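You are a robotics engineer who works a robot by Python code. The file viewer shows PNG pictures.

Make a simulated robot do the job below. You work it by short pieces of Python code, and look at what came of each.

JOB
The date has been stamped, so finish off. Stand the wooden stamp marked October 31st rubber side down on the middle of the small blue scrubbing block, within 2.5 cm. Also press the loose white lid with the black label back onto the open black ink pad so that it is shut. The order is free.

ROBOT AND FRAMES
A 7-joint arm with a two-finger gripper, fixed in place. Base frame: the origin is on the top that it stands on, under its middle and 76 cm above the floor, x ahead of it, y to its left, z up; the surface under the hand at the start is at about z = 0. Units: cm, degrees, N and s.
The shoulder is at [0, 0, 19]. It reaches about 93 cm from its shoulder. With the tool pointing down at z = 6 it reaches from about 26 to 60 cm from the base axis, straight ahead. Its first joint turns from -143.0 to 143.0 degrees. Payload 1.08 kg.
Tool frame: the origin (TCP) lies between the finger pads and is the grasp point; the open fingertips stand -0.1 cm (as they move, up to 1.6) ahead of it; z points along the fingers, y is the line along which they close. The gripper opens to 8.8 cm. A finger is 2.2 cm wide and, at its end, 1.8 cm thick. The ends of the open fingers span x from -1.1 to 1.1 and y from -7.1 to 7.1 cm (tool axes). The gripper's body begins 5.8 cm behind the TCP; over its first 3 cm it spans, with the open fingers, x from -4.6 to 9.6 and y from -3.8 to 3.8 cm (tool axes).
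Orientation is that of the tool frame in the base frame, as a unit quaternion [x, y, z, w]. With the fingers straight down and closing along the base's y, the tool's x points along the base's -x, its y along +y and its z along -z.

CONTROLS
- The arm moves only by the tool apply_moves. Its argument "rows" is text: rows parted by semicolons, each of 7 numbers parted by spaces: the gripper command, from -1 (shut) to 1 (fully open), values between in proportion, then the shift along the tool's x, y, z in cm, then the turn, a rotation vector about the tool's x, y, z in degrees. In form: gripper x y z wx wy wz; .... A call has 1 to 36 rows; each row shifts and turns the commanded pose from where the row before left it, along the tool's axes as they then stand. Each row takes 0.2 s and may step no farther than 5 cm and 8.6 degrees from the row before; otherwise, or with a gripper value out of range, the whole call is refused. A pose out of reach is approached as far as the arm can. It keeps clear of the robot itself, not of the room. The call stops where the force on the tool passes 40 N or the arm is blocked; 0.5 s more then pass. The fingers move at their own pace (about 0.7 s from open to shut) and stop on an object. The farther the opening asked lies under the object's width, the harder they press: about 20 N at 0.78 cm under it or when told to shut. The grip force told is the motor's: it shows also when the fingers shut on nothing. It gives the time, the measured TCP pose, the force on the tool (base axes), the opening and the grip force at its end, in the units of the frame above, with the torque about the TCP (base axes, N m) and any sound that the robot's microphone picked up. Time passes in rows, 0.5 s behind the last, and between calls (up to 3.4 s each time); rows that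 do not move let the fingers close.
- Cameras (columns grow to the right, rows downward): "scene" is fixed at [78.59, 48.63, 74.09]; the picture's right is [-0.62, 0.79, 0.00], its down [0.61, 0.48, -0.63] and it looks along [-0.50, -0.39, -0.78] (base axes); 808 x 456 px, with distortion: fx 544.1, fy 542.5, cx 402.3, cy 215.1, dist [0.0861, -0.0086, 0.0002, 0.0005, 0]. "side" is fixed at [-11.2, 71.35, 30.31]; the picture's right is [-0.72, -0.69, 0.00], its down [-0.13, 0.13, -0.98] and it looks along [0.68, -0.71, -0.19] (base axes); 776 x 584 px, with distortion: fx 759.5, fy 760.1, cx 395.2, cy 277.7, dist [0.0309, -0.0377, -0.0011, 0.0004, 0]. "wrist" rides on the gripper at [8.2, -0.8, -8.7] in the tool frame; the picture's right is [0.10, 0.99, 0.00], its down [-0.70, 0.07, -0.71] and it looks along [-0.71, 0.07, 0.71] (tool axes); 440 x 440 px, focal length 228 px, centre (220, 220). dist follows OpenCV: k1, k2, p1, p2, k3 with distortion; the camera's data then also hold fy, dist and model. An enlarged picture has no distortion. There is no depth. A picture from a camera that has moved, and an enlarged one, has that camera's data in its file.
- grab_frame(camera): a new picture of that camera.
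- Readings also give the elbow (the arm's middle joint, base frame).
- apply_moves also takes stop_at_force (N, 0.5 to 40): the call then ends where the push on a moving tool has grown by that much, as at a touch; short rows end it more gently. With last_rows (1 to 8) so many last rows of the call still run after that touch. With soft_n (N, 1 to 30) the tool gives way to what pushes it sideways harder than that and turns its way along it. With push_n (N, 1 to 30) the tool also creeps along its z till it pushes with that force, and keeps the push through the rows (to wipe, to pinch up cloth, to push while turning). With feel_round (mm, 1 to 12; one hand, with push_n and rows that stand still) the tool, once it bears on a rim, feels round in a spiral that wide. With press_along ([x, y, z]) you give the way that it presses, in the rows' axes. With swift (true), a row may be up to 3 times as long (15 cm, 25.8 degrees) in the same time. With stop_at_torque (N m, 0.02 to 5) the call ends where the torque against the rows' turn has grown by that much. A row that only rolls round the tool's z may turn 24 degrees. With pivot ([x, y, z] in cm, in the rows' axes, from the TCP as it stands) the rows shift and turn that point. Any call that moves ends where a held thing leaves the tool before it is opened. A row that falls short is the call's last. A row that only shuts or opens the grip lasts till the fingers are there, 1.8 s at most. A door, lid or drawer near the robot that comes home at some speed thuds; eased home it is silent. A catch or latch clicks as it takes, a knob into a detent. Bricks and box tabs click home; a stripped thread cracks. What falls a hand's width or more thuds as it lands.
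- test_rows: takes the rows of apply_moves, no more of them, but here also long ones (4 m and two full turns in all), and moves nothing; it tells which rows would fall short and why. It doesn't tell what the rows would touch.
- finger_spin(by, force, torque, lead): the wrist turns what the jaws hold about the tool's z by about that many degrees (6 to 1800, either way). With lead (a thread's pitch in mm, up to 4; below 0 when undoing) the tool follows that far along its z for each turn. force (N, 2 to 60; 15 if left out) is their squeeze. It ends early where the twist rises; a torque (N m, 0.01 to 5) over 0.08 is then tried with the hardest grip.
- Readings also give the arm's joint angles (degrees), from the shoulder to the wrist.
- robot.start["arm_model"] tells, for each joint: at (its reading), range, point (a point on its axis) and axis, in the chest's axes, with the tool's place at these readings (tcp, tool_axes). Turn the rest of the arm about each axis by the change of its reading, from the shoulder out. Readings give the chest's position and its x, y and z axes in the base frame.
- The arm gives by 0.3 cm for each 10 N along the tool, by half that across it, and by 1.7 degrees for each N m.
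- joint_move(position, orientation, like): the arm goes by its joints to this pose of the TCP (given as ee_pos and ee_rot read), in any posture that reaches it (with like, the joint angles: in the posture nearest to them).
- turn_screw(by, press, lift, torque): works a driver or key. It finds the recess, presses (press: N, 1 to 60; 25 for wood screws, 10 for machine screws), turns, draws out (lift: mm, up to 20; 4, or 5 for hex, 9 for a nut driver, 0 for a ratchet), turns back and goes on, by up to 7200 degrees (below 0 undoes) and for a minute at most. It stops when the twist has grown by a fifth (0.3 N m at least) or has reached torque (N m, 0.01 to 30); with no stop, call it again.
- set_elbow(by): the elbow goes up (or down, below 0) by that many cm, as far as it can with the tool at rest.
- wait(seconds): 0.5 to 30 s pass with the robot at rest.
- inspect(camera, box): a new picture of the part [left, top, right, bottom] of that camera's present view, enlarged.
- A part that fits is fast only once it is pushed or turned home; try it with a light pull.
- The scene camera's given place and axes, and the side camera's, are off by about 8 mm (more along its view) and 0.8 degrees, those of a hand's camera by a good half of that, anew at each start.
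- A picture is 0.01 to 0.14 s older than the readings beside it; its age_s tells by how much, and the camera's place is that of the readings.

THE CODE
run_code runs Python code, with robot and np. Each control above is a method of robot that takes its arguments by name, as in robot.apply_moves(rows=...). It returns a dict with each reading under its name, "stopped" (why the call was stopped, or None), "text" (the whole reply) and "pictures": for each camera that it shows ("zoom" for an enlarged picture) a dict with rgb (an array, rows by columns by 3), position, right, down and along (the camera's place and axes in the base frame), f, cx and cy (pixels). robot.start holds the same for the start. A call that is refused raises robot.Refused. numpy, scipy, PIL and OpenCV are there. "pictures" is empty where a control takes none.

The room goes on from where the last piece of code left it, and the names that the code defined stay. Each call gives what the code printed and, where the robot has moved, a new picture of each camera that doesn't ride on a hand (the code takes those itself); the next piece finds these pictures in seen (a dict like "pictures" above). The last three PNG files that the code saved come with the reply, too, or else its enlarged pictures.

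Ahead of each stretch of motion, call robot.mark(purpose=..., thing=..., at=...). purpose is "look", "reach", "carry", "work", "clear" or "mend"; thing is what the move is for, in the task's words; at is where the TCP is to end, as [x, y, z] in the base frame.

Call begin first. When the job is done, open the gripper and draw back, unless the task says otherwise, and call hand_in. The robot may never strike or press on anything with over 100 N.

Request:
begin()

```text
The code runs in /workdir/runs/start0.
time_s: 0.0
ee_pos: [39.08, -11.78, 26.96]
ee_rot: [0.0, 1.0, 0.0, 0.0]
ft_force: [0.2, 0.4, -0.1]
wrist_torque: [-0.01, 0.01, -0.02]
finger_gap: 8.82
grasp_force: 0.0
joint angles: [12.8, 8.8, 4.0, 22.3, -7.9, 21.5, -12.9]
elbow: [24.02, -8.13, 58.45]
chest position: [0.1, 0.05, 27.49]
chest axes: [[1.0, 0.0, 0.0], [0.0, 1.0, 0.0], [0.0, 0.0, 1.0]]
at 0 s; pictures: scene, side
```

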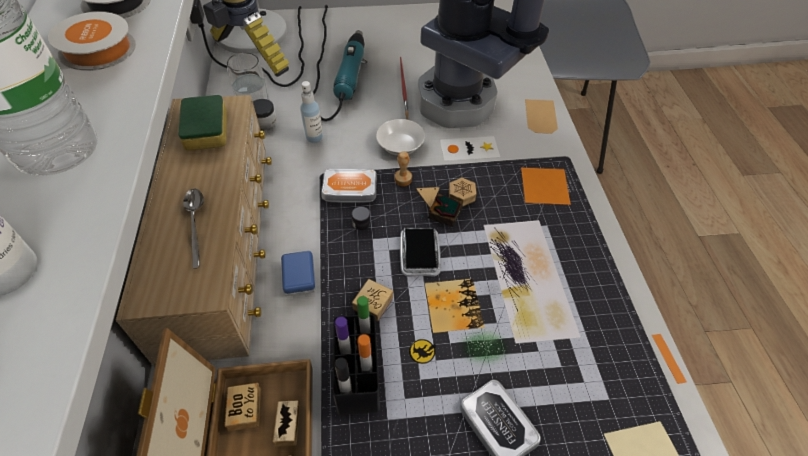

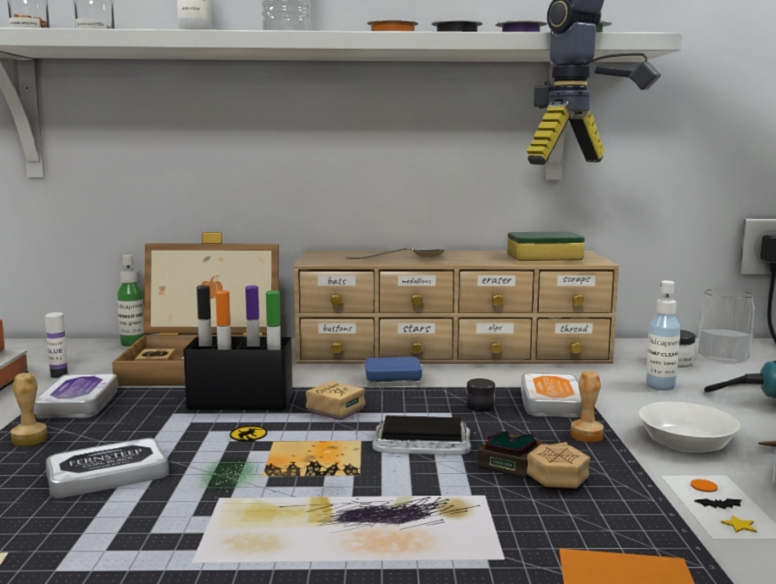

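```python
print(robot.start.keys())
print(robot.start['arm_model'])
for k,v in robot.start['pictures'].items():
    print(k,{a:b for a,b in v.items() if a!='rgb'})
from PIL import Image
Z={}
def zoom(name,cam,box):
    r=robot.inspect(camera=cam,box=box)
    p=r['pictures']['zoom']; Z[name]=p
    print(name,p['rgb'].shape,{a:b for a,b in p.items() if a!='rgb'})
    Image.fromarray(p['rgb']).save(name+'.png')
    return p
zoom('s1','scene',[270,215,450,345])
zoom('s2','scene',[440,360,570,456])
zoom('d1','side',[290,340,490,470])
```

```text
dict_keys(['stopped', 'text', 'time_s', 'ee_pos', 'ee_rot', 'ft_force', 'wrist_torque', 'finger_gap', 'grasp_force', 'joint angles', 'elbow', 'chest position', 'chest axes', 'pictures', 'arm_model'])
{'at': [12.8, 8.79, 3.98, 22.26, -7.9, 21.53, -12.94], 'range': [[-141.0, 141.0], [-24.0, 37.0], [-36.0, 36.0], [-17.0, 37.0], [-164.0, 164.0], [-39.0, 39.0], [-172.0, 172.0]], 'point': [[0.0, 0.0, -8.5], [2.49, -0.56, 10.89], [7.25, -2.05, 20.92], [23.81, -8.22, 31.03], [28.74, -9.35, 28.63], [39.2, -11.76, 17.01], [39.2, -11.76, 11.01]], 'axis': [[0.0, 0.0, -1.0], [0.6645, 2.9255, 0.0], [1.7476, -0.3969, -0.8879], [1.1172, 3.8086, 0.4962], [0.8803, -0.2023, -0.4292], [0.6718, 2.9238, -0.0002], [-0.0002, 0.0, -1.0]], 'slides': [False, False, False, False, False, False, False], 'tcp': [39.2, -11.76, -0.48], 'tool_axes': [[-1.0, 0.0001, 0.0002], [0.0001, 1.0, 0.0], [-0.0002, 0.0, -1.0]]}
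scene {'position': array([78.59, 48.63, 74.09]), 'right': array([-0.616 ,  0.7877,  0.    ]), 'down': array([ 0.6111,  0.4779, -0.631 ]), 'along': array([-0.497 , -0.3887, -0.7758]), 'f': 544.1, 'cx': 402.3, 'cy': 215.1, 'fy': 542.5, 'dist': array([ 0.0861, -0.0086,  0.0002,  0.0005,  0.    ]), 'model': 'radial', 'age_s': 0.028}
wrist {'position': array([ 31.  , -12.52,  35.7 ]), 'right': array([-0.1019,  0.9948, -0.    ]), 'down': array([0.7015, 0.0719, 0.709 ]), 'along': array([ 0.7053,  0.0722, -0.7052]), 'f': 227.8, 'cx': 220.0, 'cy': 220.0, 'age_s': 0.02}
side {'position': array([-11.2 ,  71.35,  30.31]), 'right': array([-0.7233, -0.6905,  0.    ]), 'down': array([-0.128 ,  0.1341, -0.9827]), 'along': array([ 0.6785, -0.7108, -0.1854]), 'f': 759.5, 'cx': 395.2, 'cy': 277.7, 'fy': 760.1, 'dist': array([ 0.0309, -0.0377, -0.0011,  0.0004,  0.    ]), 'model': 'radial', 'age_s': 0.036}
s1 (455, 808, 3) {'position': array([78.59, 48.63, 74.09]), 'right': array([-0.616 ,  0.7877,  0.    ]), 'down': array([ 0.6111,  0.4779, -0.631 ]), 'along': array([-0.497 , -0.3887, -0.7758]), 'f': 1910.2, 'cx': 551.4, 'cy': 0.2, 'age_s': 0.028}
s2 (455, 808, 3) {'position': array([78.59, 48.63, 74.09]), 'right': array([-0.616 ,  0.7877,  0.    ]), 'down': array([ 0.6111,  0.4779, -0.631 ]), 'along': array([-0.497 , -0.3887, -0.7758]), 'f': 2626.1, 'cx': -84.4, 'cy': -691.6, 'age_s': 0.028}
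d1 (584, 776, 3) {'position': array([-11.2 ,  71.35,  30.31]), 'right': array([-0.7233, -0.6905,  0.    ]), 'down': array([-0.128 ,  0.1341, -0.9827]), 'along': array([ 0.6785, -0.7108, -0.1854]), 'f': 2948.4, 'cx': 408.0, 'cy': -201.8, 'age_s': 0.036}
at 0 s; pictures: s1.png, s2.png, d1.png
```

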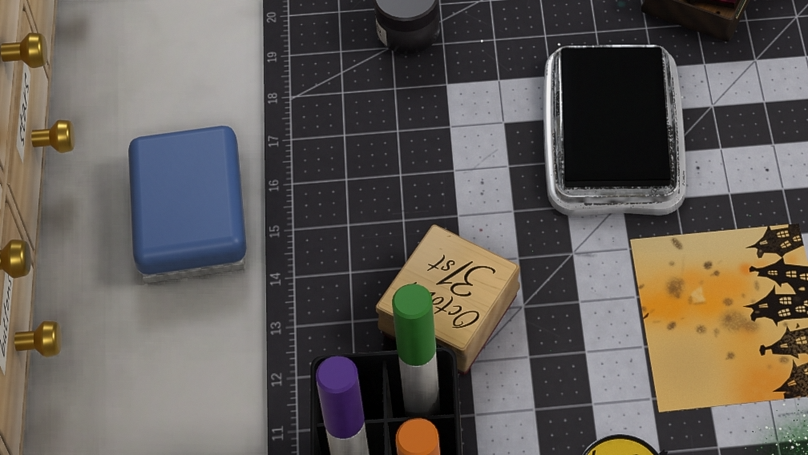

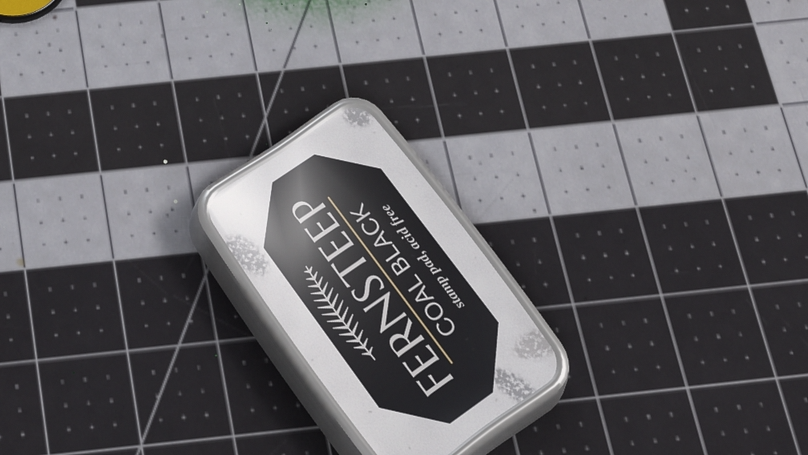

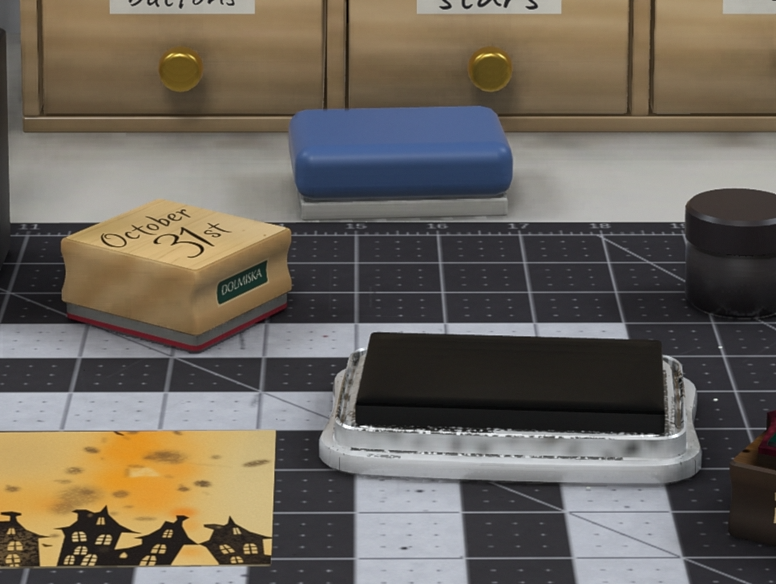

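```python
zoom('d2','side',[35,410,185,520])
zoom('s3','scene',[375,220,465,285])
w=robot.grab_frame(camera='wrist')['pictures']['wrist']
Image.fromarray(w['rgb']).resize((880,880),Image.LANCZOS).save('w0.png')
```

```text
d2 (584, 776, 3) {'position': array([-11.2 ,  71.35,  30.31]), 'right': array([-0.7233, -0.6905,  0.    ]), 'down': array([-0.128 ,  0.1341, -0.9827]), 'along': array([ 0.6785, -0.7108, -0.1854]), 'f': 3952.9, 'cx': 1866.3, 'cy': -679.5, 'age_s': 0.036}
s3 (455, 808, 3) {'position': array([78.59, 48.63, 74.09]), 'right': array([-0.616 ,  0.7877,  0.    ]), 'down': array([ 0.6111,  0.4779, -0.631 ]), 'along': array([-0.497 , -0.3887, -0.7758]), 'f': 3808.0, 'cx': 280.2, 'cy': -34.3, 'age_s': 0.028}
at 0 s; pictures: d2.png, s3.png, w0.png
```

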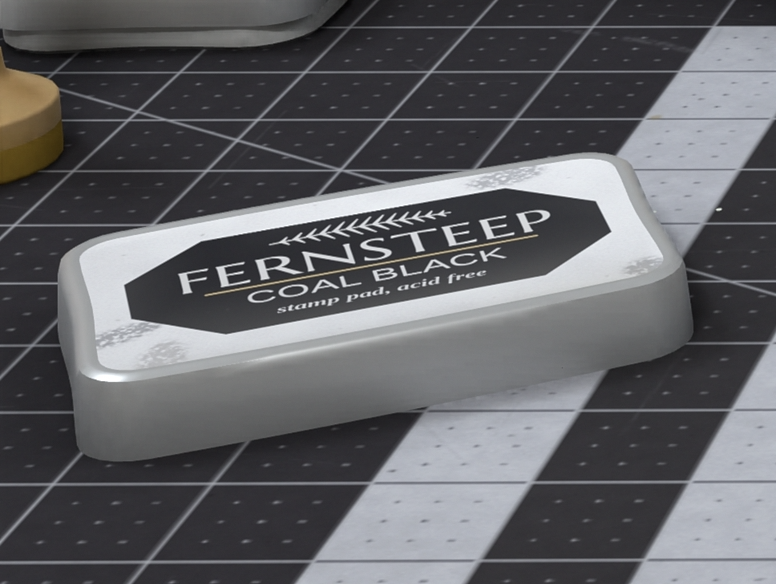

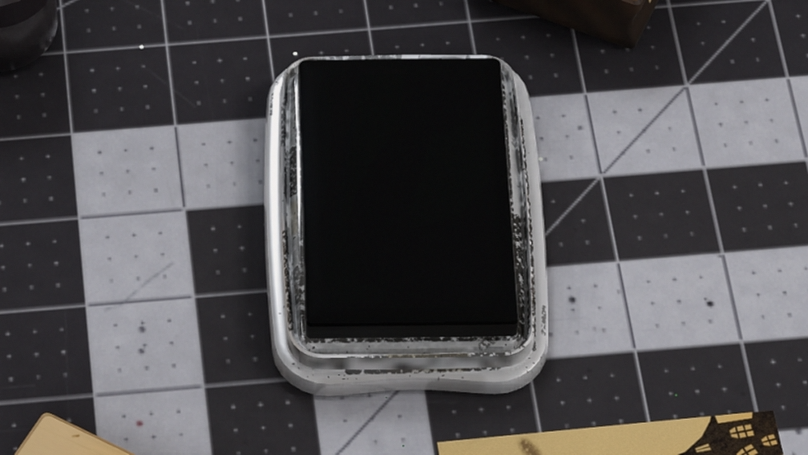

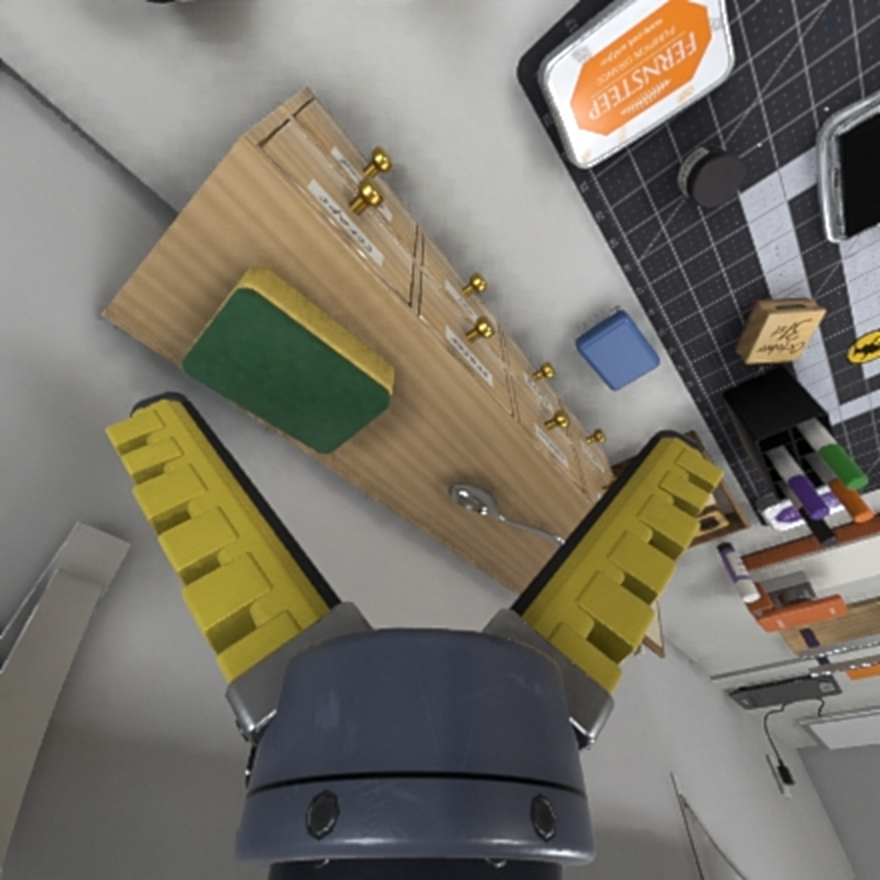

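```python
import cv2
from scipy.spatial.transform import Rotation as Rot
def ray(p,u,v):
    if 'dist' in p and p.get('dist') is not None:
        K=np.array([[p['f'],0,p['cx']],[0,p.get('fy',p['f']),p['cy']],[0,0,1]])
        x,y=cv2.undistortPoints(np.array([[[u,v]]],float),K,np.array(p['dist'],float))[0,0]
    else:
        x=(u-p['cx'])/p['f']; y=(v-p['cy'])/p['f']
    d=np.array(p['along'])+x*np.array(p['right'])+y*np.array(p['down'])
    return np.array(p['position'],float),d/np.linalg.norm(d)
def onz(p,u,v,z):
    o,d=ray(p,u,v); return o+d*(z-o[2])/d[2]
def tri(*obs):
    A=np.zeros((3,3));b=np.zeros(3);rs=[]
    for p,u,v in obs:
        o,d=ray(p,u,v);M=np.eye(3)-np.outer(d,d);A+=M;b+=M@o;rs.append((o,M))
    X=np.linalg.solve(A,b)
    return X,[float(np.linalg.norm(M@(X-o))) for o,M in rs]
def proj(p,X):
    X=np.array(X,float)-p['position']
    c=np.array([X@p['right'],X@p['down'],X@p['along']]).T
    x=c[...,0]/c[...,2];y=c[...,1]/c[...,2]
    if p.get('dist') is not None:
        k1,k2,p1,p2,k3=p['dist'];r2=x*x+y*y;s=1+k1*r2+k2*r2*r2
        x,y=x*s+2*p1*x*y+p2*(r2+2*x*x),y*s+p1*(r2+2*y*y)+2*p2*x*y
    return np.stack([p['cx']+p['f']*x,p['cy']+p.get('fy',p['f'])*y],-1)
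np.set_printoptions(precision=2,suppress=True)
W0=w
print('stamp')
for a,b,c in [((435,226),(291,228),(765,302)),((519,264),(194,281),(825,311)),((463,351),(62,240),(792,361)),((377,306),(160,199),(745,361))]:
    print(tri((Z['s1'],*a),(Z['d1'],*b)), tri((Z['s1'],*a),(Z['d1'],*b),(W0,c[0]/2,c[1]/2)))
print('pad')
for a,b in [((300,60),(661,340)),((500,59),(664,415)),((516,324),(356,405)),((307,326),(371,333))]:
    print(tri((Z['s3'],*a),(Z['d1'],*b)))
print('lid')
for a,b in [((328,197),(537,236)),((452,364),(204,294)),((315,155),(611,231)),((272,182),(597,201)),((447,424),(124,285)),((494,394),(132,321))]:
    print(tri((Z['s2'],*a),(Z['d2'],*b)))
print('blue',tri((Z['s1'],187,190),(Z['d1'],400,126)))
```

```text
stamp
(array([45.99, 16.54,  2.92]), [0.2839944121090026, 0.28399441210900556]) (array([46.22, 15.89,  2.34]), [0.7129591502658578, 0.5133708969669253, 0.6839253592657321])
(array([45.25, 20.72,  2.74]), [0.13136354503624165, 0.13136354503624312]) (array([45.76, 20.38,  2.62]), [0.635686107618908, 0.2014330630535423, 0.6689156177693384])
(array([50.  , 21.47,  2.89]), [0.23024413207112152, 0.2302441320711122]) (array([50.56, 21.  ,  2.67]), [0.7864463528269988, 0.20888517062952386, 0.7516158295676717])
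(array([50.62, 17.25,  2.93]), [0.21056045106961674, 0.21056045106961266]) (array([51.07, 16.81,  2.72]), [0.6732985429392142, 0.18151715453470274, 0.6261053023372346])
pad
(array([34.28, 14.5 ,  2.15]), [0.2648244237351004, 0.26482442373508724])
(array([31.23, 18.19,  2.06]), [0.28416797455946186, 0.28416797455946974])
(array([37.16, 22.91,  2.04]), [0.3037727957782307, 0.30377279577822525])
(array([40.18, 19.26,  2.11]), [0.2764637849433896, 0.2764637849433851])
lid
(array([50.22, 40.83,  1.86]), [0.2727979633814986, 0.2727979633815018])
(array([52.04, 45.88,  1.89]), [0.26526932904325407, 0.2652693290432599])
(array([49.42, 39.89,  1.88]), [0.2934063860217733, 0.29340638602177616])
(array([50.82, 39.37,  1.87]), [0.278167924755104, 0.2781679247550967])
(array([53.45, 46.59,  1.86]), [0.2354321612471274, 0.23543216124711103])
(array([52.  , 47.13,  1.84]), [0.287365828816959, 0.2873658288169364])
blue (array([51.27,  6.52,  2.6 ]), [0.2095042052474651, 0.209504205247466])
at 0 s; pictures: none, as the robot has not moved
```

```python
S0=robot.start['pictures']['scene'];D0=robot.start['pictures']['side']
def rect(p,x0,x1,y0,y1,z,s=20):
    xs=np.arange(x0,x1,1/s);ys=np.arange(y0,y1,1/s)
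    X,Y=np.meshgrid(xs,ys[::-1])
    P=np.stack([X,Y,np.full_like(X,z)],-1).reshape(-1,3)
    uv=proj(p,P).reshape(X.shape+(2,)).astype(np.float32)
    return cv2.remap(p['rgb'],uv[...,0],uv[...,1],cv2.INTER_CUBIC)
Image.fromarray(rect(S0,10,75,-5,60,0.3,15)).save('r1.png')
Image.fromarray(rect(D0,10,75,-5,60,0.3,15)).save('r2.png')
Image.fromarray(rect(W0,10,75,-5,60,0.3,15)).save('r3.png')
```

```text
at 0 s; pictures: r1.png, r2.png, r3.png
```

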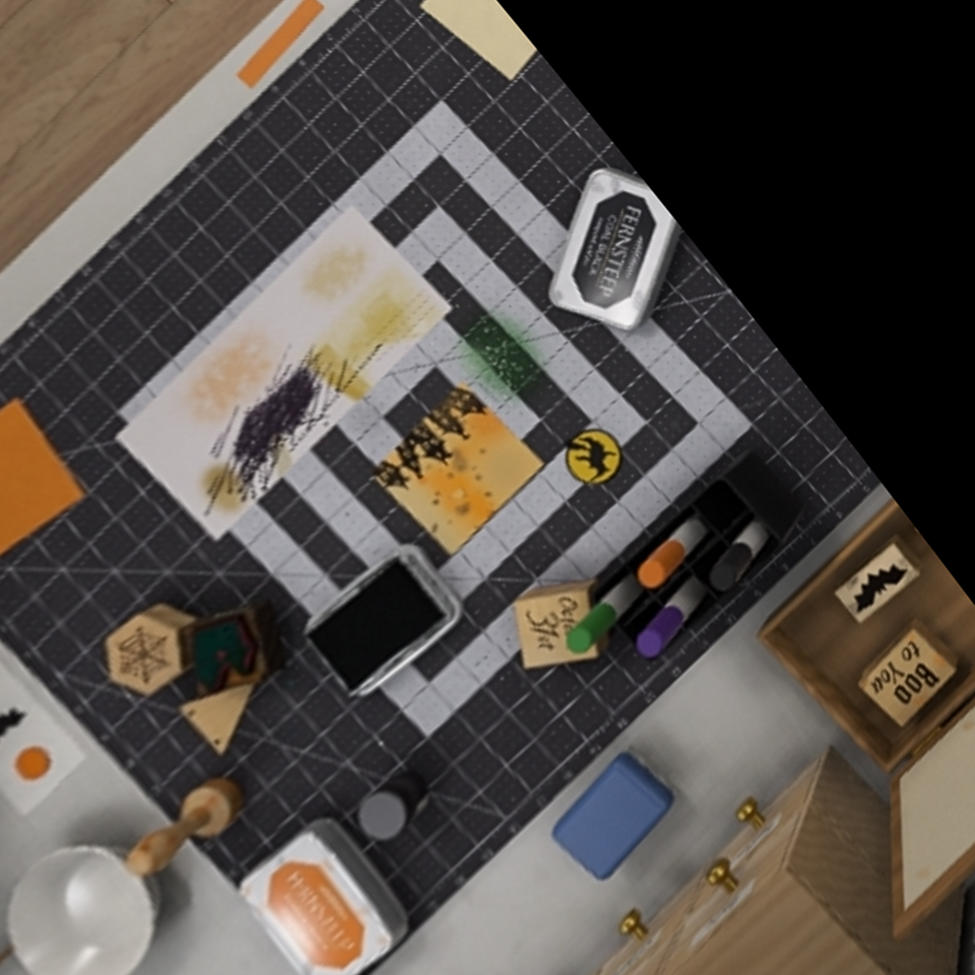

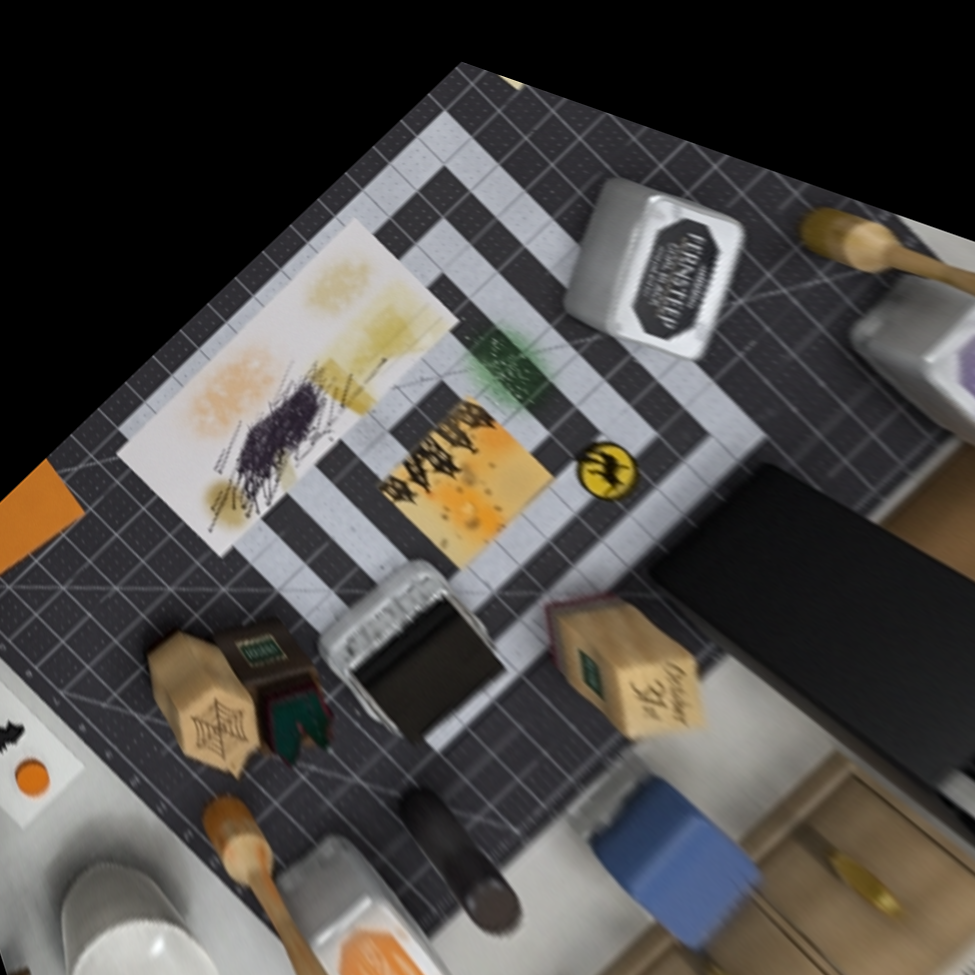

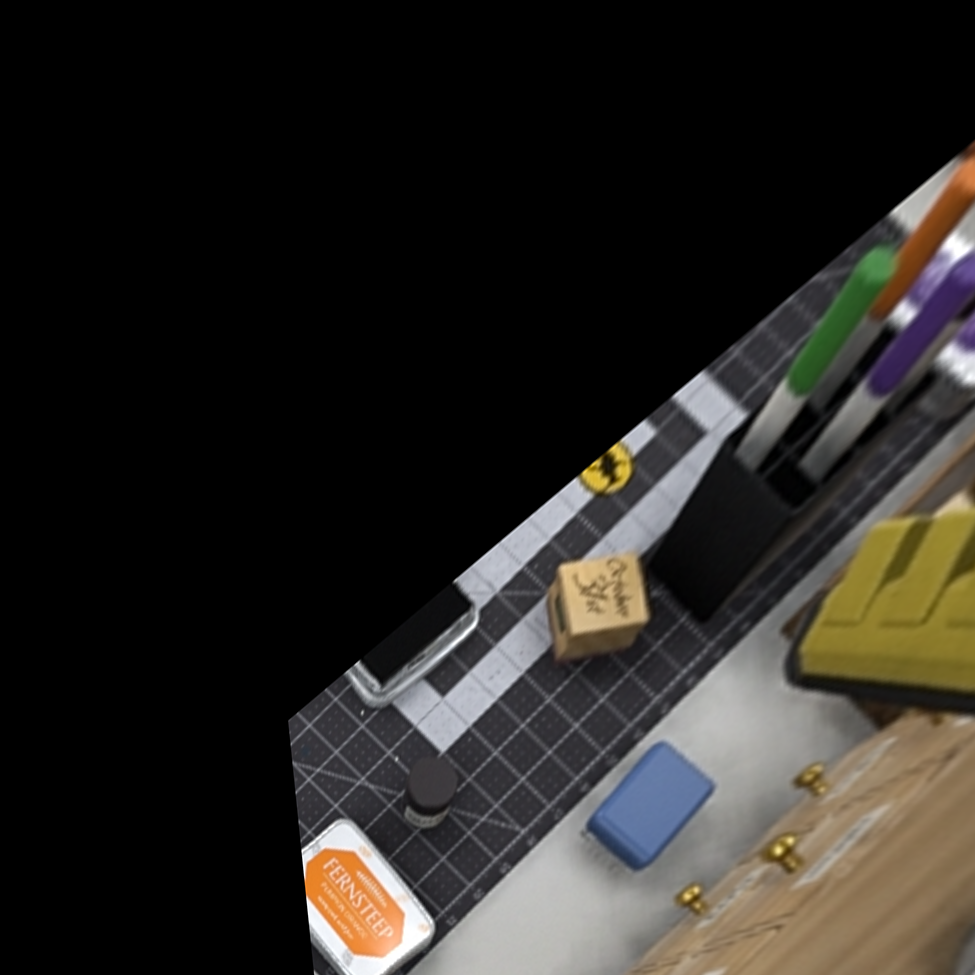

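```python
from scipy.optimize import least_squares
from scipy import ndimage as ndi
def tiles(cam,boxes):
    return [robot.inspect(camera=cam,box=b)['pictures']['zoom'] for b in boxes]
def normxy(p,X):
    X=np.array(X,float)-p['position']
    return np.stack([X@p['right']/(X@p['along']),X@p['down']/(X@p['along'])],-1)
def H_from(p,ij,XYZ):
    return cv2.findHomography(np.array(ij,float),normxy(p,XYZ))[0]
def appH(H,ij):
    ij=np.array(ij,float);q=np.concatenate([ij,np.ones(ij.shape[:-1]+(1,))],-1)@H.T
    return q[...,:2]/q[...,2:]
def white(i,j):
    if not(0<=i<12 and 0<=j<12): return False
    return min(i,j,11-i,11-j)%2==0
def detect(ts,H,rng=0.2,thr=12):
    out={}
    n=41;t=np.linspace(-0.4,0.4,n);A,B=np.meshgrid(t,t)
    for p in ts:
        g=p['rgb'].astype(np.float32).mean(2);h,w_=g.shape
        for i in range(-6,19):
            for j in range(-3,16):
                if any(white(i+a,j+b) for a in(-1,0) for b in(-1,0)): continue
                xy=appH(H,np.stack([A+i,B+j],-1))
                u=(p['cx']+p['f']*xy[...,0]).astype(np.float32);v=(p['cy']+p['f']*xy[...,1]).astype(np.float32)
                if u.min()<1 or v.min()<1 or u.max()>w_-2 or v.max()>h-2: continue
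                P=cv2.remap(g,u,v,cv2.INTER_CUBIC)
                if np.median(P)>95: continue
                res=[]
                for Q in (P,P.T):
                    cs=[]
                    for half in (Q[:15],Q[-15:]):
                        pr=ndi.gaussian_filter1d(np.median(half,0),1.0);pr=pr-np.median(pr)
                        k=np.argmax(pr*(abs(t)<=rng))
                        if pr[k]<thr or k<4 or k>n-5: break
                        ww=np.clip(pr[k-4:k+5]-0.4*pr[k],0,None);cs.append((ww*t[k-4:k+5]).sum()/ww.sum())
                    if len(cs)==2 and abs(cs[0]-cs[1])<0.035: res.append(np.mean(cs))
                if len(res)==2: out.setdefault((i,j),[]).append(appH(H,[i+res[0],j+res[1]]))
    ij=np.array(list(out.keys()),float);xy=np.array([np.mean(v,0) for v in out.values()])
    return ij,xy
def fitH(ts,H,tol):
    for r in (0.25,0.15,0.08):
        ij,xy=detect(ts,H,r)
        H,m=cv2.findHomography(ij,xy,cv2.RANSAC,tol);m=m.ravel()>0
    e=np.linalg.norm(appH(H,ij[m])-xy[m],axis=1)
    print(len(ij),m.sum(),'rms mrad',1000*np.sqrt((e**2).mean()))
    return H,ij[m],xy[m]
def r2w(u,v): return [10+u/15,60-v/15,0.3]
TS=tiles('scene',[[x,y,x+200,y+113] for x in (310,490) for y in (150,247,343)])
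TD=tiles('side',[[x,y,x+270,y+203] for x in (0,250,500) for y in (380,)])
TW=tiles('wrist',[[250,0,440,190],[280,110,440,270]])
ij4=[(0,0),(12,0),(12,12),(0,12)]
HS,ijS,xyS=fitH(TS,H_from(S0,ij4,[r2w(430,737),r2w(750,424),r2w(441,101),r2w(118,412)]),0.0008)
HD,ijD,xyD=fitH(TD,H_from(D0,ij4,[r2w(437,752),r2w(767,437),r2w(446,111),r2w(119,429)]),0.0008)
HW,ijW,xyW=fitH(TW,H_from(W0,[(0,0),(1,1),(12,2),(0,-2)][:2]+[(11,2),(0,-2),(10,1),(-3,0)],[r2w(443,753),r2w(442,698),r2w(673,398),r2w(497,806),r2w(690,450),r2w(362,834)]),0.002) if False else (None,None,None)
Image.fromarray(TW[0]['rgb']).save('a.png');Image.fromarray(TW[1]['rgb']).save('b.png')
print([(t['f'],t['cx'],t['cy']) for t in TW])
```

```text
108 108 rms mrad 0.06457565695549684
75 75 rms mrad 0.061785428492758684
[(527.5, -69.5, 509.5), (626.4, -165.0, 302.5)]
at 0 s; pictures: a.png, b.png
```

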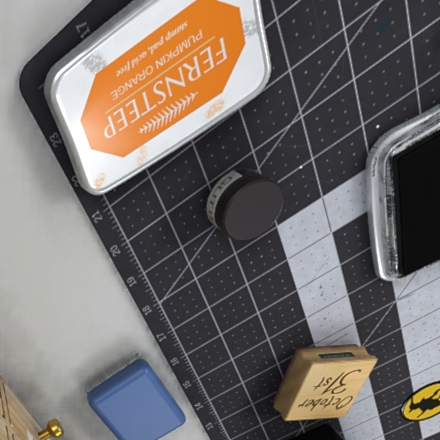

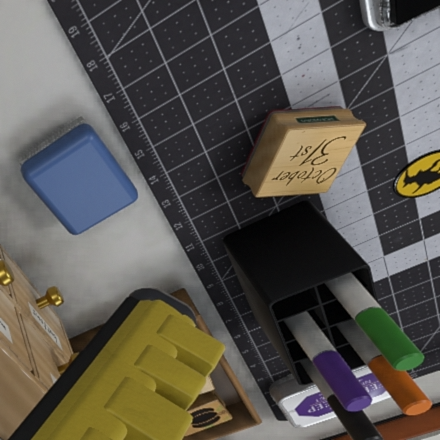

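```python
def matXYZ(m,ij):
    ox,oy,oz,th,pitch=m;ij=np.array(ij,float);c,s=np.cos(np.radians(th)),np.sin(np.radians(th))
    return np.stack([ox+pitch*(c*ij[...,0]-s*ij[...,1]),oy+pitch*(s*ij[...,0]+c*ij[...,1]),np.full(ij.shape[:-1],oz)],-1)
o=r2w(443,753)
HW,ijW,xyW=fitH(TW,H_from(W0,ij4,matXYZ([o[0],o[1],0.3,45,2.54],ij4)),0.002)
def pnp(ij,xy,pitch=2.54):
    P=np.c_[ij*pitch,np.zeros(len(ij))]
    ok,rv,tv=cv2.solvePnP(P,xy,np.eye(3),None,flags=cv2.SOLVEPNP_IPPE)
    rv,tv=cv2.solvePnPRefineLM(P,xy,np.eye(3),None,rv,tv)
    R=cv2.Rodrigues(rv)[0];e=cv2.projectPoints(P,rv,tv,np.eye(3),None)[0][:,0]-xy
    return -R.T@tv.ravel(),R,1000*np.sqrt((e**2).sum(1).mean())
for n_,a,b in(('S',ijS,xyS),('D',ijD,xyD),('W',ijW,xyW)):
    c,R,e=pnp(a,b);print(n_,c,np.round(R,4).tolist(),e)
zoom('g1','side',[510,40,670,175]);zoom('g2','scene',[180,0,320,90])
```

```text
29 29 rms mrad 0.12637539864679098
S [55.94 -1.22 74.87] [[0.103, 0.9946, 0.0076], [0.7712, -0.0751, -0.6321], [-0.6282, 0.071, -0.7748]] 0.06891944333975822
D [ 7.63 79.6  30.17] [[-0.9998, 0.0171, 0.0045], [-0.0013, 0.1851, -0.9827], [-0.0176, -0.9826, -0.185]] 0.06697752239100835
W [-21.95 -10.03  35.73] [[0.6307, 0.776, 0.0013], [0.5488, -0.4472, 0.7063], [0.5487, -0.4448, -0.7079]] 0.1662364008887842
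g1 (584, 776, 3) {'position': array([-11.2 ,  71.35,  30.31]), 'right': array([-0.72, -0.69,  0.  ]), 'down': array([-0.13,  0.13, -0.98]), 'along': array([ 0.68, -0.71, -0.19]), 'f': 3295.5, 'cx': -453.7, 'cy': 1026.2, 'age_s': 0.036}
g2 (455, 808, 3) {'position': array([78.59, 48.63, 74.09]), 'right': array([-0.62,  0.79,  0.  ]), 'down': array([ 0.61,  0.48, -0.63]), 'along': array([-0.5 , -0.39, -0.78]), 'f': 2775.0, 'cx': 1168.2, 'cy': 1084.4, 'age_s': 0.028}
at 0 s; pictures: g1.png, g2.png
```

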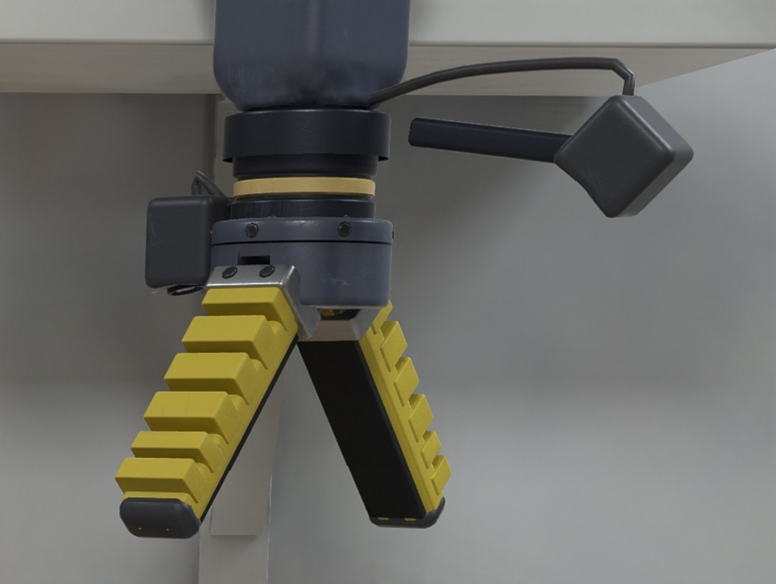

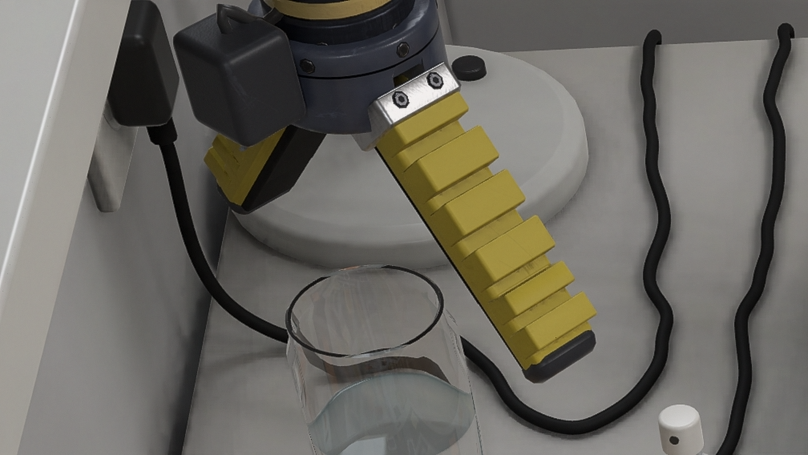

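```python
PN={'scene':pnp(ijS,xyS),'side':pnp(ijD,xyD),'w0':pnp(ijW,xyW)}
def campose(m,pn):
    c,R,_=pn;Rm=Rot.from_euler('z',m[3],degrees=True).as_matrix()
    return Rm@(c*m[4]/2.54)+np.array(m[:3]),R@Rm.T
def fix(p,pn,m=None):
    if m is None: m=MAT
    c,R=campose(m,pn);q=dict(p);q['position']=c;q['right'],q['down'],q['along']=R;return q
def Rof(p): return np.array([p['right'],p['down'],p['along']])
def res(m):
    r=[]
    for k,p,sp,sr in(('scene',S0,0.55,0.46),('side',D0,0.55,0.46),('w0',W0,0.3,0.27)):
        c,R=campose(m,PN[k]);r+=list((c-p['position'])/sp)+list(np.degrees(Rot.from_matrix(R.T@Rof(p)).as_rotvec())/sr)
    return np.array(r)
s=least_squares(res,[39,10,0.3,45,2.54]);MAT=s.x;print(np.round(MAT,3).tolist(),s.fun.reshape(3,6))
s=least_squares(lambda x:res([*x,2.54]),[39,10,0.3,45]);print(s.x,s.fun.reshape(3,6))
MAT=np.array([*s.x,2.54])
g1=fix(Z['g1'],PN['side']);g2=fix(Z['g2'],PN['scene'])
for a,b in(((229,273),(401,99)),((267,271),(435,80)),((252,230),(403,49)),((159,519),(561,358))):
    print(tri((g1,*a),(g2,*b)))
zoom('b1','scene',[400,50,520,135])
```

```text
[39.158, 10.014, 0.297, 44.851, 2.514] [[ 1.22 -0.77  0.56  0.62  0.73  1.98]
 [ 0.27 -0.29 -0.29 -0.42  0.37  0.44]
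 [-0.82  0.58 -0.15  0.19  0.84 -0.37]]
[39.23  9.97 -0.13 44.85] [[ 2.11 -0.14  1.18  0.62  0.73  1.98]
 [-0.54  0.78 -0.51 -0.42  0.37  0.44]
 [-0.86 -0.35 -0.36  0.19  0.84 -0.37]]
(array([40.13, -9.41, 33.77]), [0.014748362088335139, 0.014748362088339212])
(array([38.93, -9.42, 33.79]), [0.0009503729429297915, 0.0009503729429337938])
(array([39.58, -9.61, 34.92]), [0.00014779071794651668, 0.00014779071795494316])
(array([39.53, -5.45, 27.04]), [0.027942329746007542, 0.0279423297460081])
b1 (455, 808, 3) {'position': array([78.59, 48.63, 74.09]), 'right': array([-0.62,  0.79,  0.  ]), 'down': array([ 0.61,  0.48, -0.63]), 'along': array([-0.5 , -0.39, -0.78]), 'f': 2930.1, 'cx': 95.1, 'cy': 885.1, 'age_s': 0.028}
at 0 s; pictures: b1.png
```

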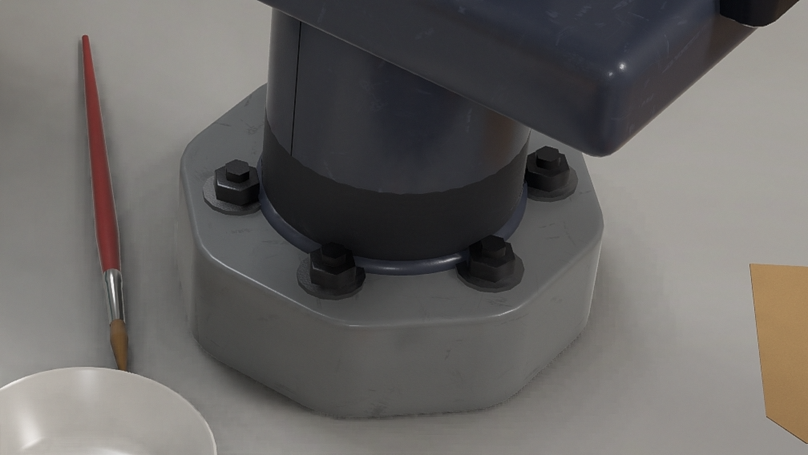

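```python
def res2(x):
    m=x[:5];zb,rb,a0=x[5:8]
    r=list(res(m))
    g1=fix(Z['g1'],PN['side'],m);g2=fix(Z['g2'],PN['scene'],m);b1=fix(Z['b1'],PN['scene'],m)
    P=[tri((g1,*a),(g2,*b))[0] for a,b in(((229,273),(401,99)),((267,271),(435,80)),((252,230),(403,49)),((159,519),(561,358)))]
    r.append((np.mean([p[0] for p in P])-39.17)/0.07)
    o,d=ray(g1,304.5,186);n=np.array([-d[1],d[0]]);n/=np.linalg.norm(n)
    r.append(n@(np.array([39.17,-11.76])-o[:2])/0.07)
    for k,uv in enumerate([(237,166),(333,249),(494,242),(548,153)]):
        a=np.radians(a0+60*k);r+=list((onz(b1,*uv,zb)[:2]-rb*np.array([np.cos(a),np.sin(a)]))/0.08)
    r.append((m[2]-0.25)/0.15)
    return np.array(r)
s=least_squares(res2,[*MAT,7,6.5,-60]);print(np.round(s.x,3).tolist(),s.fun)
MAT=s.x[:5]
def F(n): return fix(Z[n],PN['scene'] if np.allclose(Z[n]['position'],S0['position']) else PN['side'])
print('stamp')
for a,b in [((435,226),(291,228)),((519,264),(194,281)),((463,351),(62,240)),((377,306),(160,199))]:
    print(tri((F('s1'),*a),(F('d1'),*b)))
print('pad')
for a,b in [((300,60),(661,340)),((500,59),(664,415)),((516,324),(356,405)),((307,326),(371,333))]:
    print(tri((F('s3'),*a),(F('d1'),*b)))
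print('lid')
for a,b in [((328,197),(537,236)),((452,364),(204,294)),((315,155),(611,231)),((272,182),(597,201)),((447,424),(124,285)),((494,394),(132,321))]:
    print(tri((F('s2'),*a),(F('d2'),*b)))
print('blue',tri((F('s1'),187,190),(F('d1'),400,126)))
print(tri((F('g1'),159,519),(F('g2'),561,358)))
```

```text
[38.901, 10.231, 0.249, 44.714, 2.517, 5.508, 5.975, -46.738] [ 1.01 -0.47  0.63  0.62  0.73  1.68 -0.04  0.46 -0.31 -0.42  0.37  0.14
 -1.89  1.28 -0.17  0.19  0.84 -0.88 -0.07 -0.17  0.24 -0.23 -0.02 -0.2
 -0.27  0.15  0.32 -0.16 -0.01]
stamp
(array([46.39, 16.1 ,  2.63]), [0.07176347931848537, 0.07176347931848938])
(array([45.6 , 20.32,  2.45]), [0.10777358465061398, 0.10777358465061296])
(array([50.36, 21.13,  2.59]), [0.013322674407787548, 0.013322674407799951])
(array([51.04, 16.87,  2.62]), [0.01729365198184297, 0.017293651981848138])
pad
(array([34.64, 13.9 ,  1.88]), [0.013043775024792075, 0.013043775024793237])
(array([31.53, 17.61,  1.8 ]), [0.00403891430737793, 0.004038914307372672])
(array([37.43, 22.46,  1.78]), [0.014844198875500888, 0.014844198875503228])
(array([40.51, 18.79,  1.83]), [0.022224605383150856, 0.022224605383149822])
lid
(array([50.26, 40.72,  1.58]), [0.008713367434590311, 0.008713367434591186])
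(array([52.  , 45.82,  1.61]), [0.016691368682252575, 0.01669136868226796])
(array([49.48, 39.76,  1.6 ]), [0.02424650850672101, 0.024246508506733582])
(array([50.89, 39.25,  1.58]), [0.01905560259984223, 0.01905560259985606])
(array([53.41, 46.55,  1.56]), [0.0016808484393405151, 0.0016808484393360276])
(array([51.94, 47.09,  1.55]), [0.040750611401974716, 0.040750611401979484])
blue (array([51.82,  6.  ,  2.26]), [0.08039497928844441, 0.08039497928844533])
(array([39.16, -5.04, 27.18]), [0.02768825005553094, 0.027688250055526553])
at 0 s; pictures: none, as the robot has not moved
```

```python
def onx(p,u,v,x):
    o,d=ray(p,u,v); return o+d*(x-o[0])/d[0]
T0=np.array([39.17,-11.76,27.0])
g1=F('g1')
for uv in [(298,342),(201,520),(197,533),(190,503),(193,468),(272,291),(290,268)]:
    print('+y finger',uv,onx(g1,*uv,38.1)-T0)
for uv,x in [((361,338),38.1),((427,513),38.1),((298,342),40.25),((370,515),40.25),((428,527),38.1),((445,500),38.1),((451,472),38.1)]:
    print('-y finger',uv,onx(g1,*uv,x)-T0)
zoom('s4','scene',[220,220,420,420]);zoom('d4','side',[170,240,480,430]);zoom('g3','side',[520,120,612,172])
```

```text
+y finger (298, 342) [-1.07  1.76  4.97]
+y finger (201, 520) [-1.07  6.28  0.19]
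+y finger (197, 533) [-1.07  6.45 -0.15]
+y finger (190, 503) [-1.07  6.85  0.66]
+y finger (193, 468) [-1.07  6.77  1.58]
+y finger (272, 291) [-1.07  3.22  6.3 ]
+y finger (290, 268) [-1.07  2.35  6.94]
-y finger (361, 338) [-1.07 -1.6   5.13]
-y finger (427, 513) [-1.07 -5.87  0.14]
-y finger (298, 342) [ 1.08 -1.8   5.05]
-y finger (370, 515) [ 1.08 -6.34  0.02]
-y finger (428, 527) [-1.07 -5.98 -0.27]
-y finger (445, 500) [-1.07 -6.9   0.5 ]
-y finger (451, 472) [-1.07 -7.17  1.32]
s4 (455, 808, 3) {'position': array([78.59, 48.63, 74.09]), 'right': array([-0.62,  0.79,  0.  ]), 'down': array([ 0.61,  0.48, -0.63]), 'along': array([-0.5 , -0.39, -0.78]), 'f': 1250.4, 'cx': 591.2, 'cy': -11.3, 'age_s': 0.028}
d4 (584, 776, 3) {'position': array([-11.2 ,  71.35,  30.31]), 'right': array([-0.72, -0.69,  0.  ]), 'down': array([-0.13,  0.13, -0.98]), 'along': array([ 0.68, -0.71, -0.19]), 'f': 1904.2, 'cx': 563.5, 'cy': 148.3, 'age_s': 0.036}
g3 (584, 776, 3) {'position': array([-11.2 ,  71.35,  30.31]), 'right': array([-0.72, -0.69,  0.  ]), 'down': array([-0.13,  0.13, -0.98]), 'along': array([ 0.68, -0.71, -0.19]), 'f': 6431.7, 'cx': -1054.0, 'cy': 1402.5, 'age_s': 0.036}
at 0 s; pictures: s4.png, d4.png, g3.png
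```

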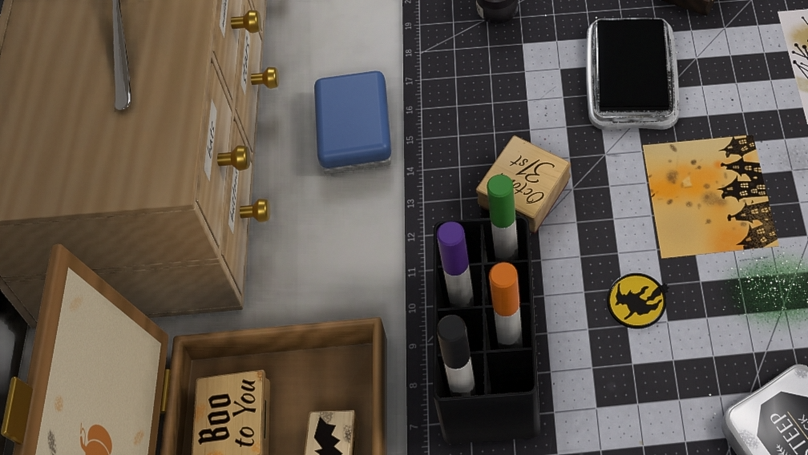

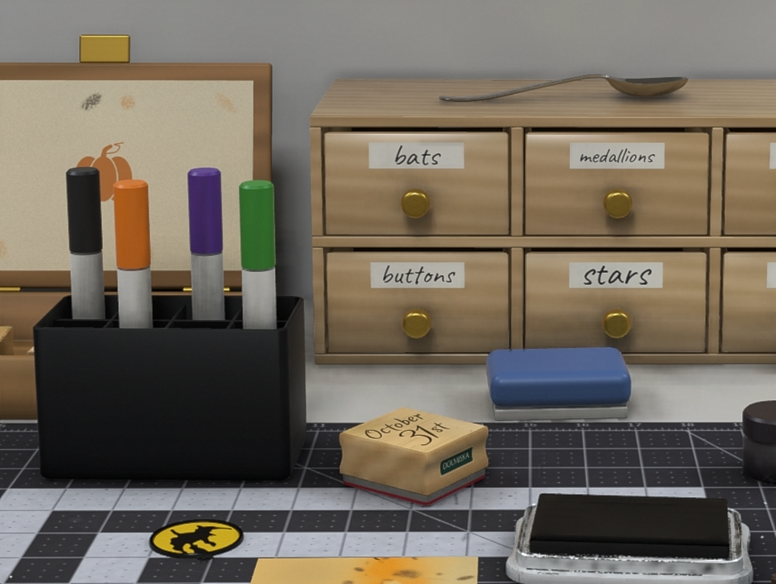

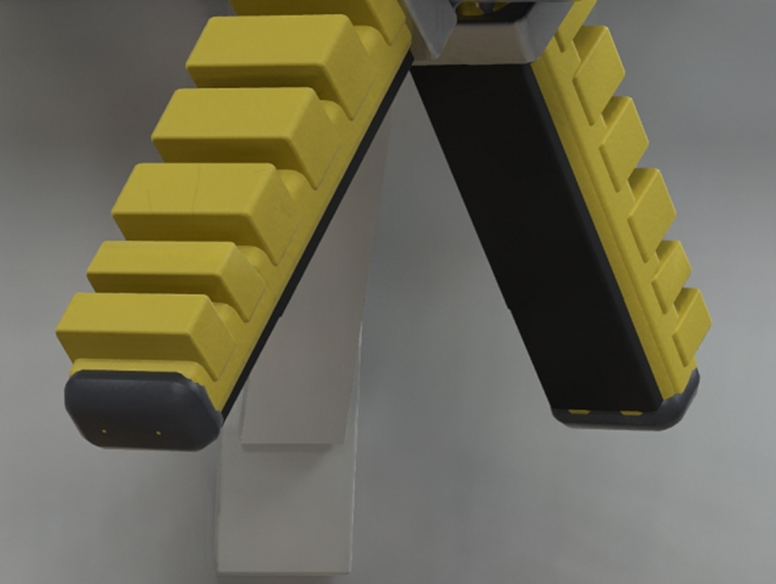

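```python
for n_,a,b in [('green',(500,184),(257,183)),('purple',(451,232),(204,170)),('orange',(504,272),(131,182)),('black',(451,326),(83,170)),('knob bats',(243,156),(415,204)),('knob med',(254,20),(619,204)),('knob stars',(272,77),(618,325)),('chest top corner',(195,206),(312,117)),('chest bot',(243,308),(315,364)),('holder',(527,222),(287,331))]:
    print(n_,tri((F('s4'),*a),(F('d4'),*b)))
def toolR(yaw,lean=0,side=0):
    # yaw: heading of the tool's -x ; lean: fingers tip toward that heading
    return Rot.from_euler('z',yaw,degrees=True)*Rot.from_euler('y',-lean,degrees=True)*Rot.from_euler('x',side,degrees=True)*Rot.from_quat([0,1,0,0])
def onerow(p0,R0,p1,R1,g):
    d=R0.inv().apply(np.array(p1,float)-p0);w=np.degrees((R0.inv()*R1).as_rotvec())
    return ' '.join('%.4f'%v for v in [g,*d,*w])
Pc=T0.copy();Rc=toolR(0)
for lean in (0,5,10,15,20,25,30):
    r=robot.test_rows(rows=onerow(Pc,Rc,[45,30,15],toolR(50,0),1)+';'+onerow(np.array([45,30,15.]),toolR(50,0),[51.43,43.16,1.5],toolR(71.2,lean),1))
    print(lean,r['text'])
```

```text
green (array([54.19, 22.35, 13.33]), [0.013759107792963948, 0.013759107792952715])
purple (array([58.13, 22.29, 13.35]), [0.0013368835936901035, 0.001336883593682151])
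orange (array([58.11, 26.11, 13.37]), [0.016761682360976048, 0.0167616823609612])
black (array([62.1 , 25.98, 13.31]), [0.018247700013731244, 0.018247700013738793])
knob bats (array([60.85,  7.21,  9.06]), [0.04760370155425258, 0.04760370155424677])
knob med (array([53.39, -0.24,  9.04]), [0.015349341297891426, 0.015349341297885122])
knob stars (array([53.42, -0.29,  2.52]), [0.013293718249157762, 0.013293718249154478])
chest top corner (array([65.75, 10.1 , 13.29]), [0.11041783894045576, 0.11041783894045466])
chest bot (array([65.8 , 10.04, -0.01]), [0.03819172209201098, 0.03819172209200553])
holder (array([52.43, 22.48,  6.97]), [0.19612523849062166, 0.19612523849062316])
0 would fall short: row 2 (row 2: the arm can't take that pose from this posture; short by 9.8 cm and 10.0 degrees; no clear posture reaches the last pose from here; it does with the tool turned by [28.0, -10.0, 0.0] degrees about the base axes)
5 would fall short: row 2 (row 2: the arm can't take that pose from this posture; short by 8.6 cm and 9.0 degrees; no clear posture reaches the last pose from here; it does with the tool turned by [28.0, -10.0, 0.0] degrees about the base axes)
10 would fall short: row 2 (row 2: the arm can't take that pose from this posture; short by 6.9 cm and 8.0 degrees; no clear posture reaches the last pose from here; it does with the tool turned by [7.0, -13.0, -2.0] degrees about the base axes)
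15 would fall short: row 2 (row 2: joint 2 at its end (1 is at the shoulder); short by 4.9 cm and 6.0 degrees; no clear posture reaches the last pose from here; it does with the tool turned by [14.0, -5.0, 0.0] degrees about the base axes)
20 would fall short: row 2 (row 2: joint 2 at its end (1 is at the shoulder); short by 2.6 cm and 4.0 degrees; no clear posture reaches the last pose from here; it does with the tool turned by [-5.0, -13.0, -5.0] degrees about the base axes)
25 every row is in reach
30 every row is in reach
at 0 s; pictures: scene, side
```

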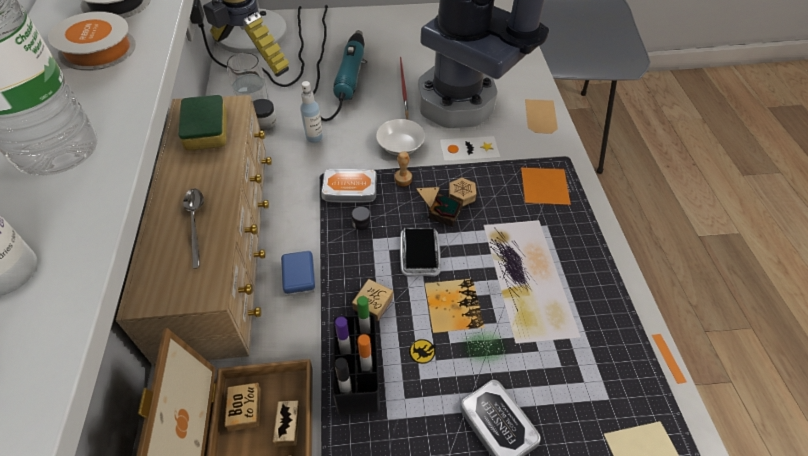

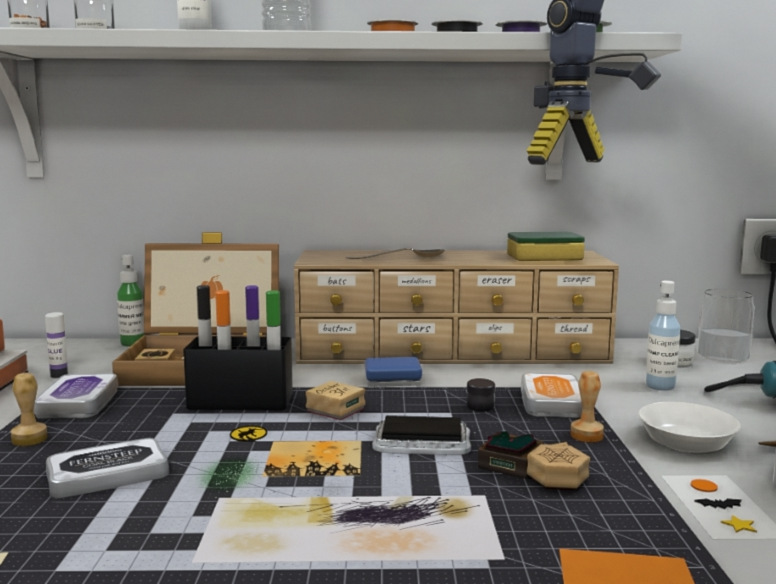

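```python
def rectl(p,c,yaw,z,hx,hy,s=60,grid=True):
    a=np.arange(-hx,hx+1e-6,1/s);b=np.arange(hy,-hy-1e-6,-1/s);A,B=np.meshgrid(a,b)
    co,si=np.cos(np.radians(yaw)),np.sin(np.radians(yaw))
    P=np.stack([c[0]+co*A-si*B,c[1]+si*A+co*B,np.full_like(A,z)],-1).reshape(-1,3)
    uv=proj(p,P).reshape(A.shape+(2,)).astype(np.float32)
    im=cv2.remap(p['rgb'],uv[...,0],uv[...,1],cv2.INTER_CUBIC).copy()
    if grid:
        for i in range(-int(hx),int(hx)+1):
            for j in range(-int(hy),int(hy)+1):
                cv2.drawMarker(im,(int(round((i+hx)*s)),int(round((hy-j)*s))),(255,0,0) if (i or j) else (0,255,0),cv2.MARKER_CROSS,7,1)
    return im
def zq(name,cam,box):
    Z[name]=robot.inspect(camera=cam,box=[int(b) for b in box])['pictures']['zoom'];return Z[name]
def save(n,im): Image.fromarray(im).save(n+'.png')
save('a',np.hstack([rectl(F('s1'),(51.8,6.0),44.7,2.1,4.5,4,55),rectl(F('s1'),(48.35,18.6),9.5,2.6,4.5,4,55)]))
save('b',np.hstack([rectl(F('s3'),(36.03,18.19),39.6,0.7,6,4.5,55),rectl(F('s2'),(51.43,43.16),71.2,1.58,6,4.5,55)]))
zq('o1','scene',[305,155,395,215]);zq('o2','side',[500,355,620,435])
save('c',np.vstack([Z['o1']['rgb'][:,:776],Z['o2']['rgb']]))
```

```text
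at 0 s; pictures: a.png, b.png, c.png
```

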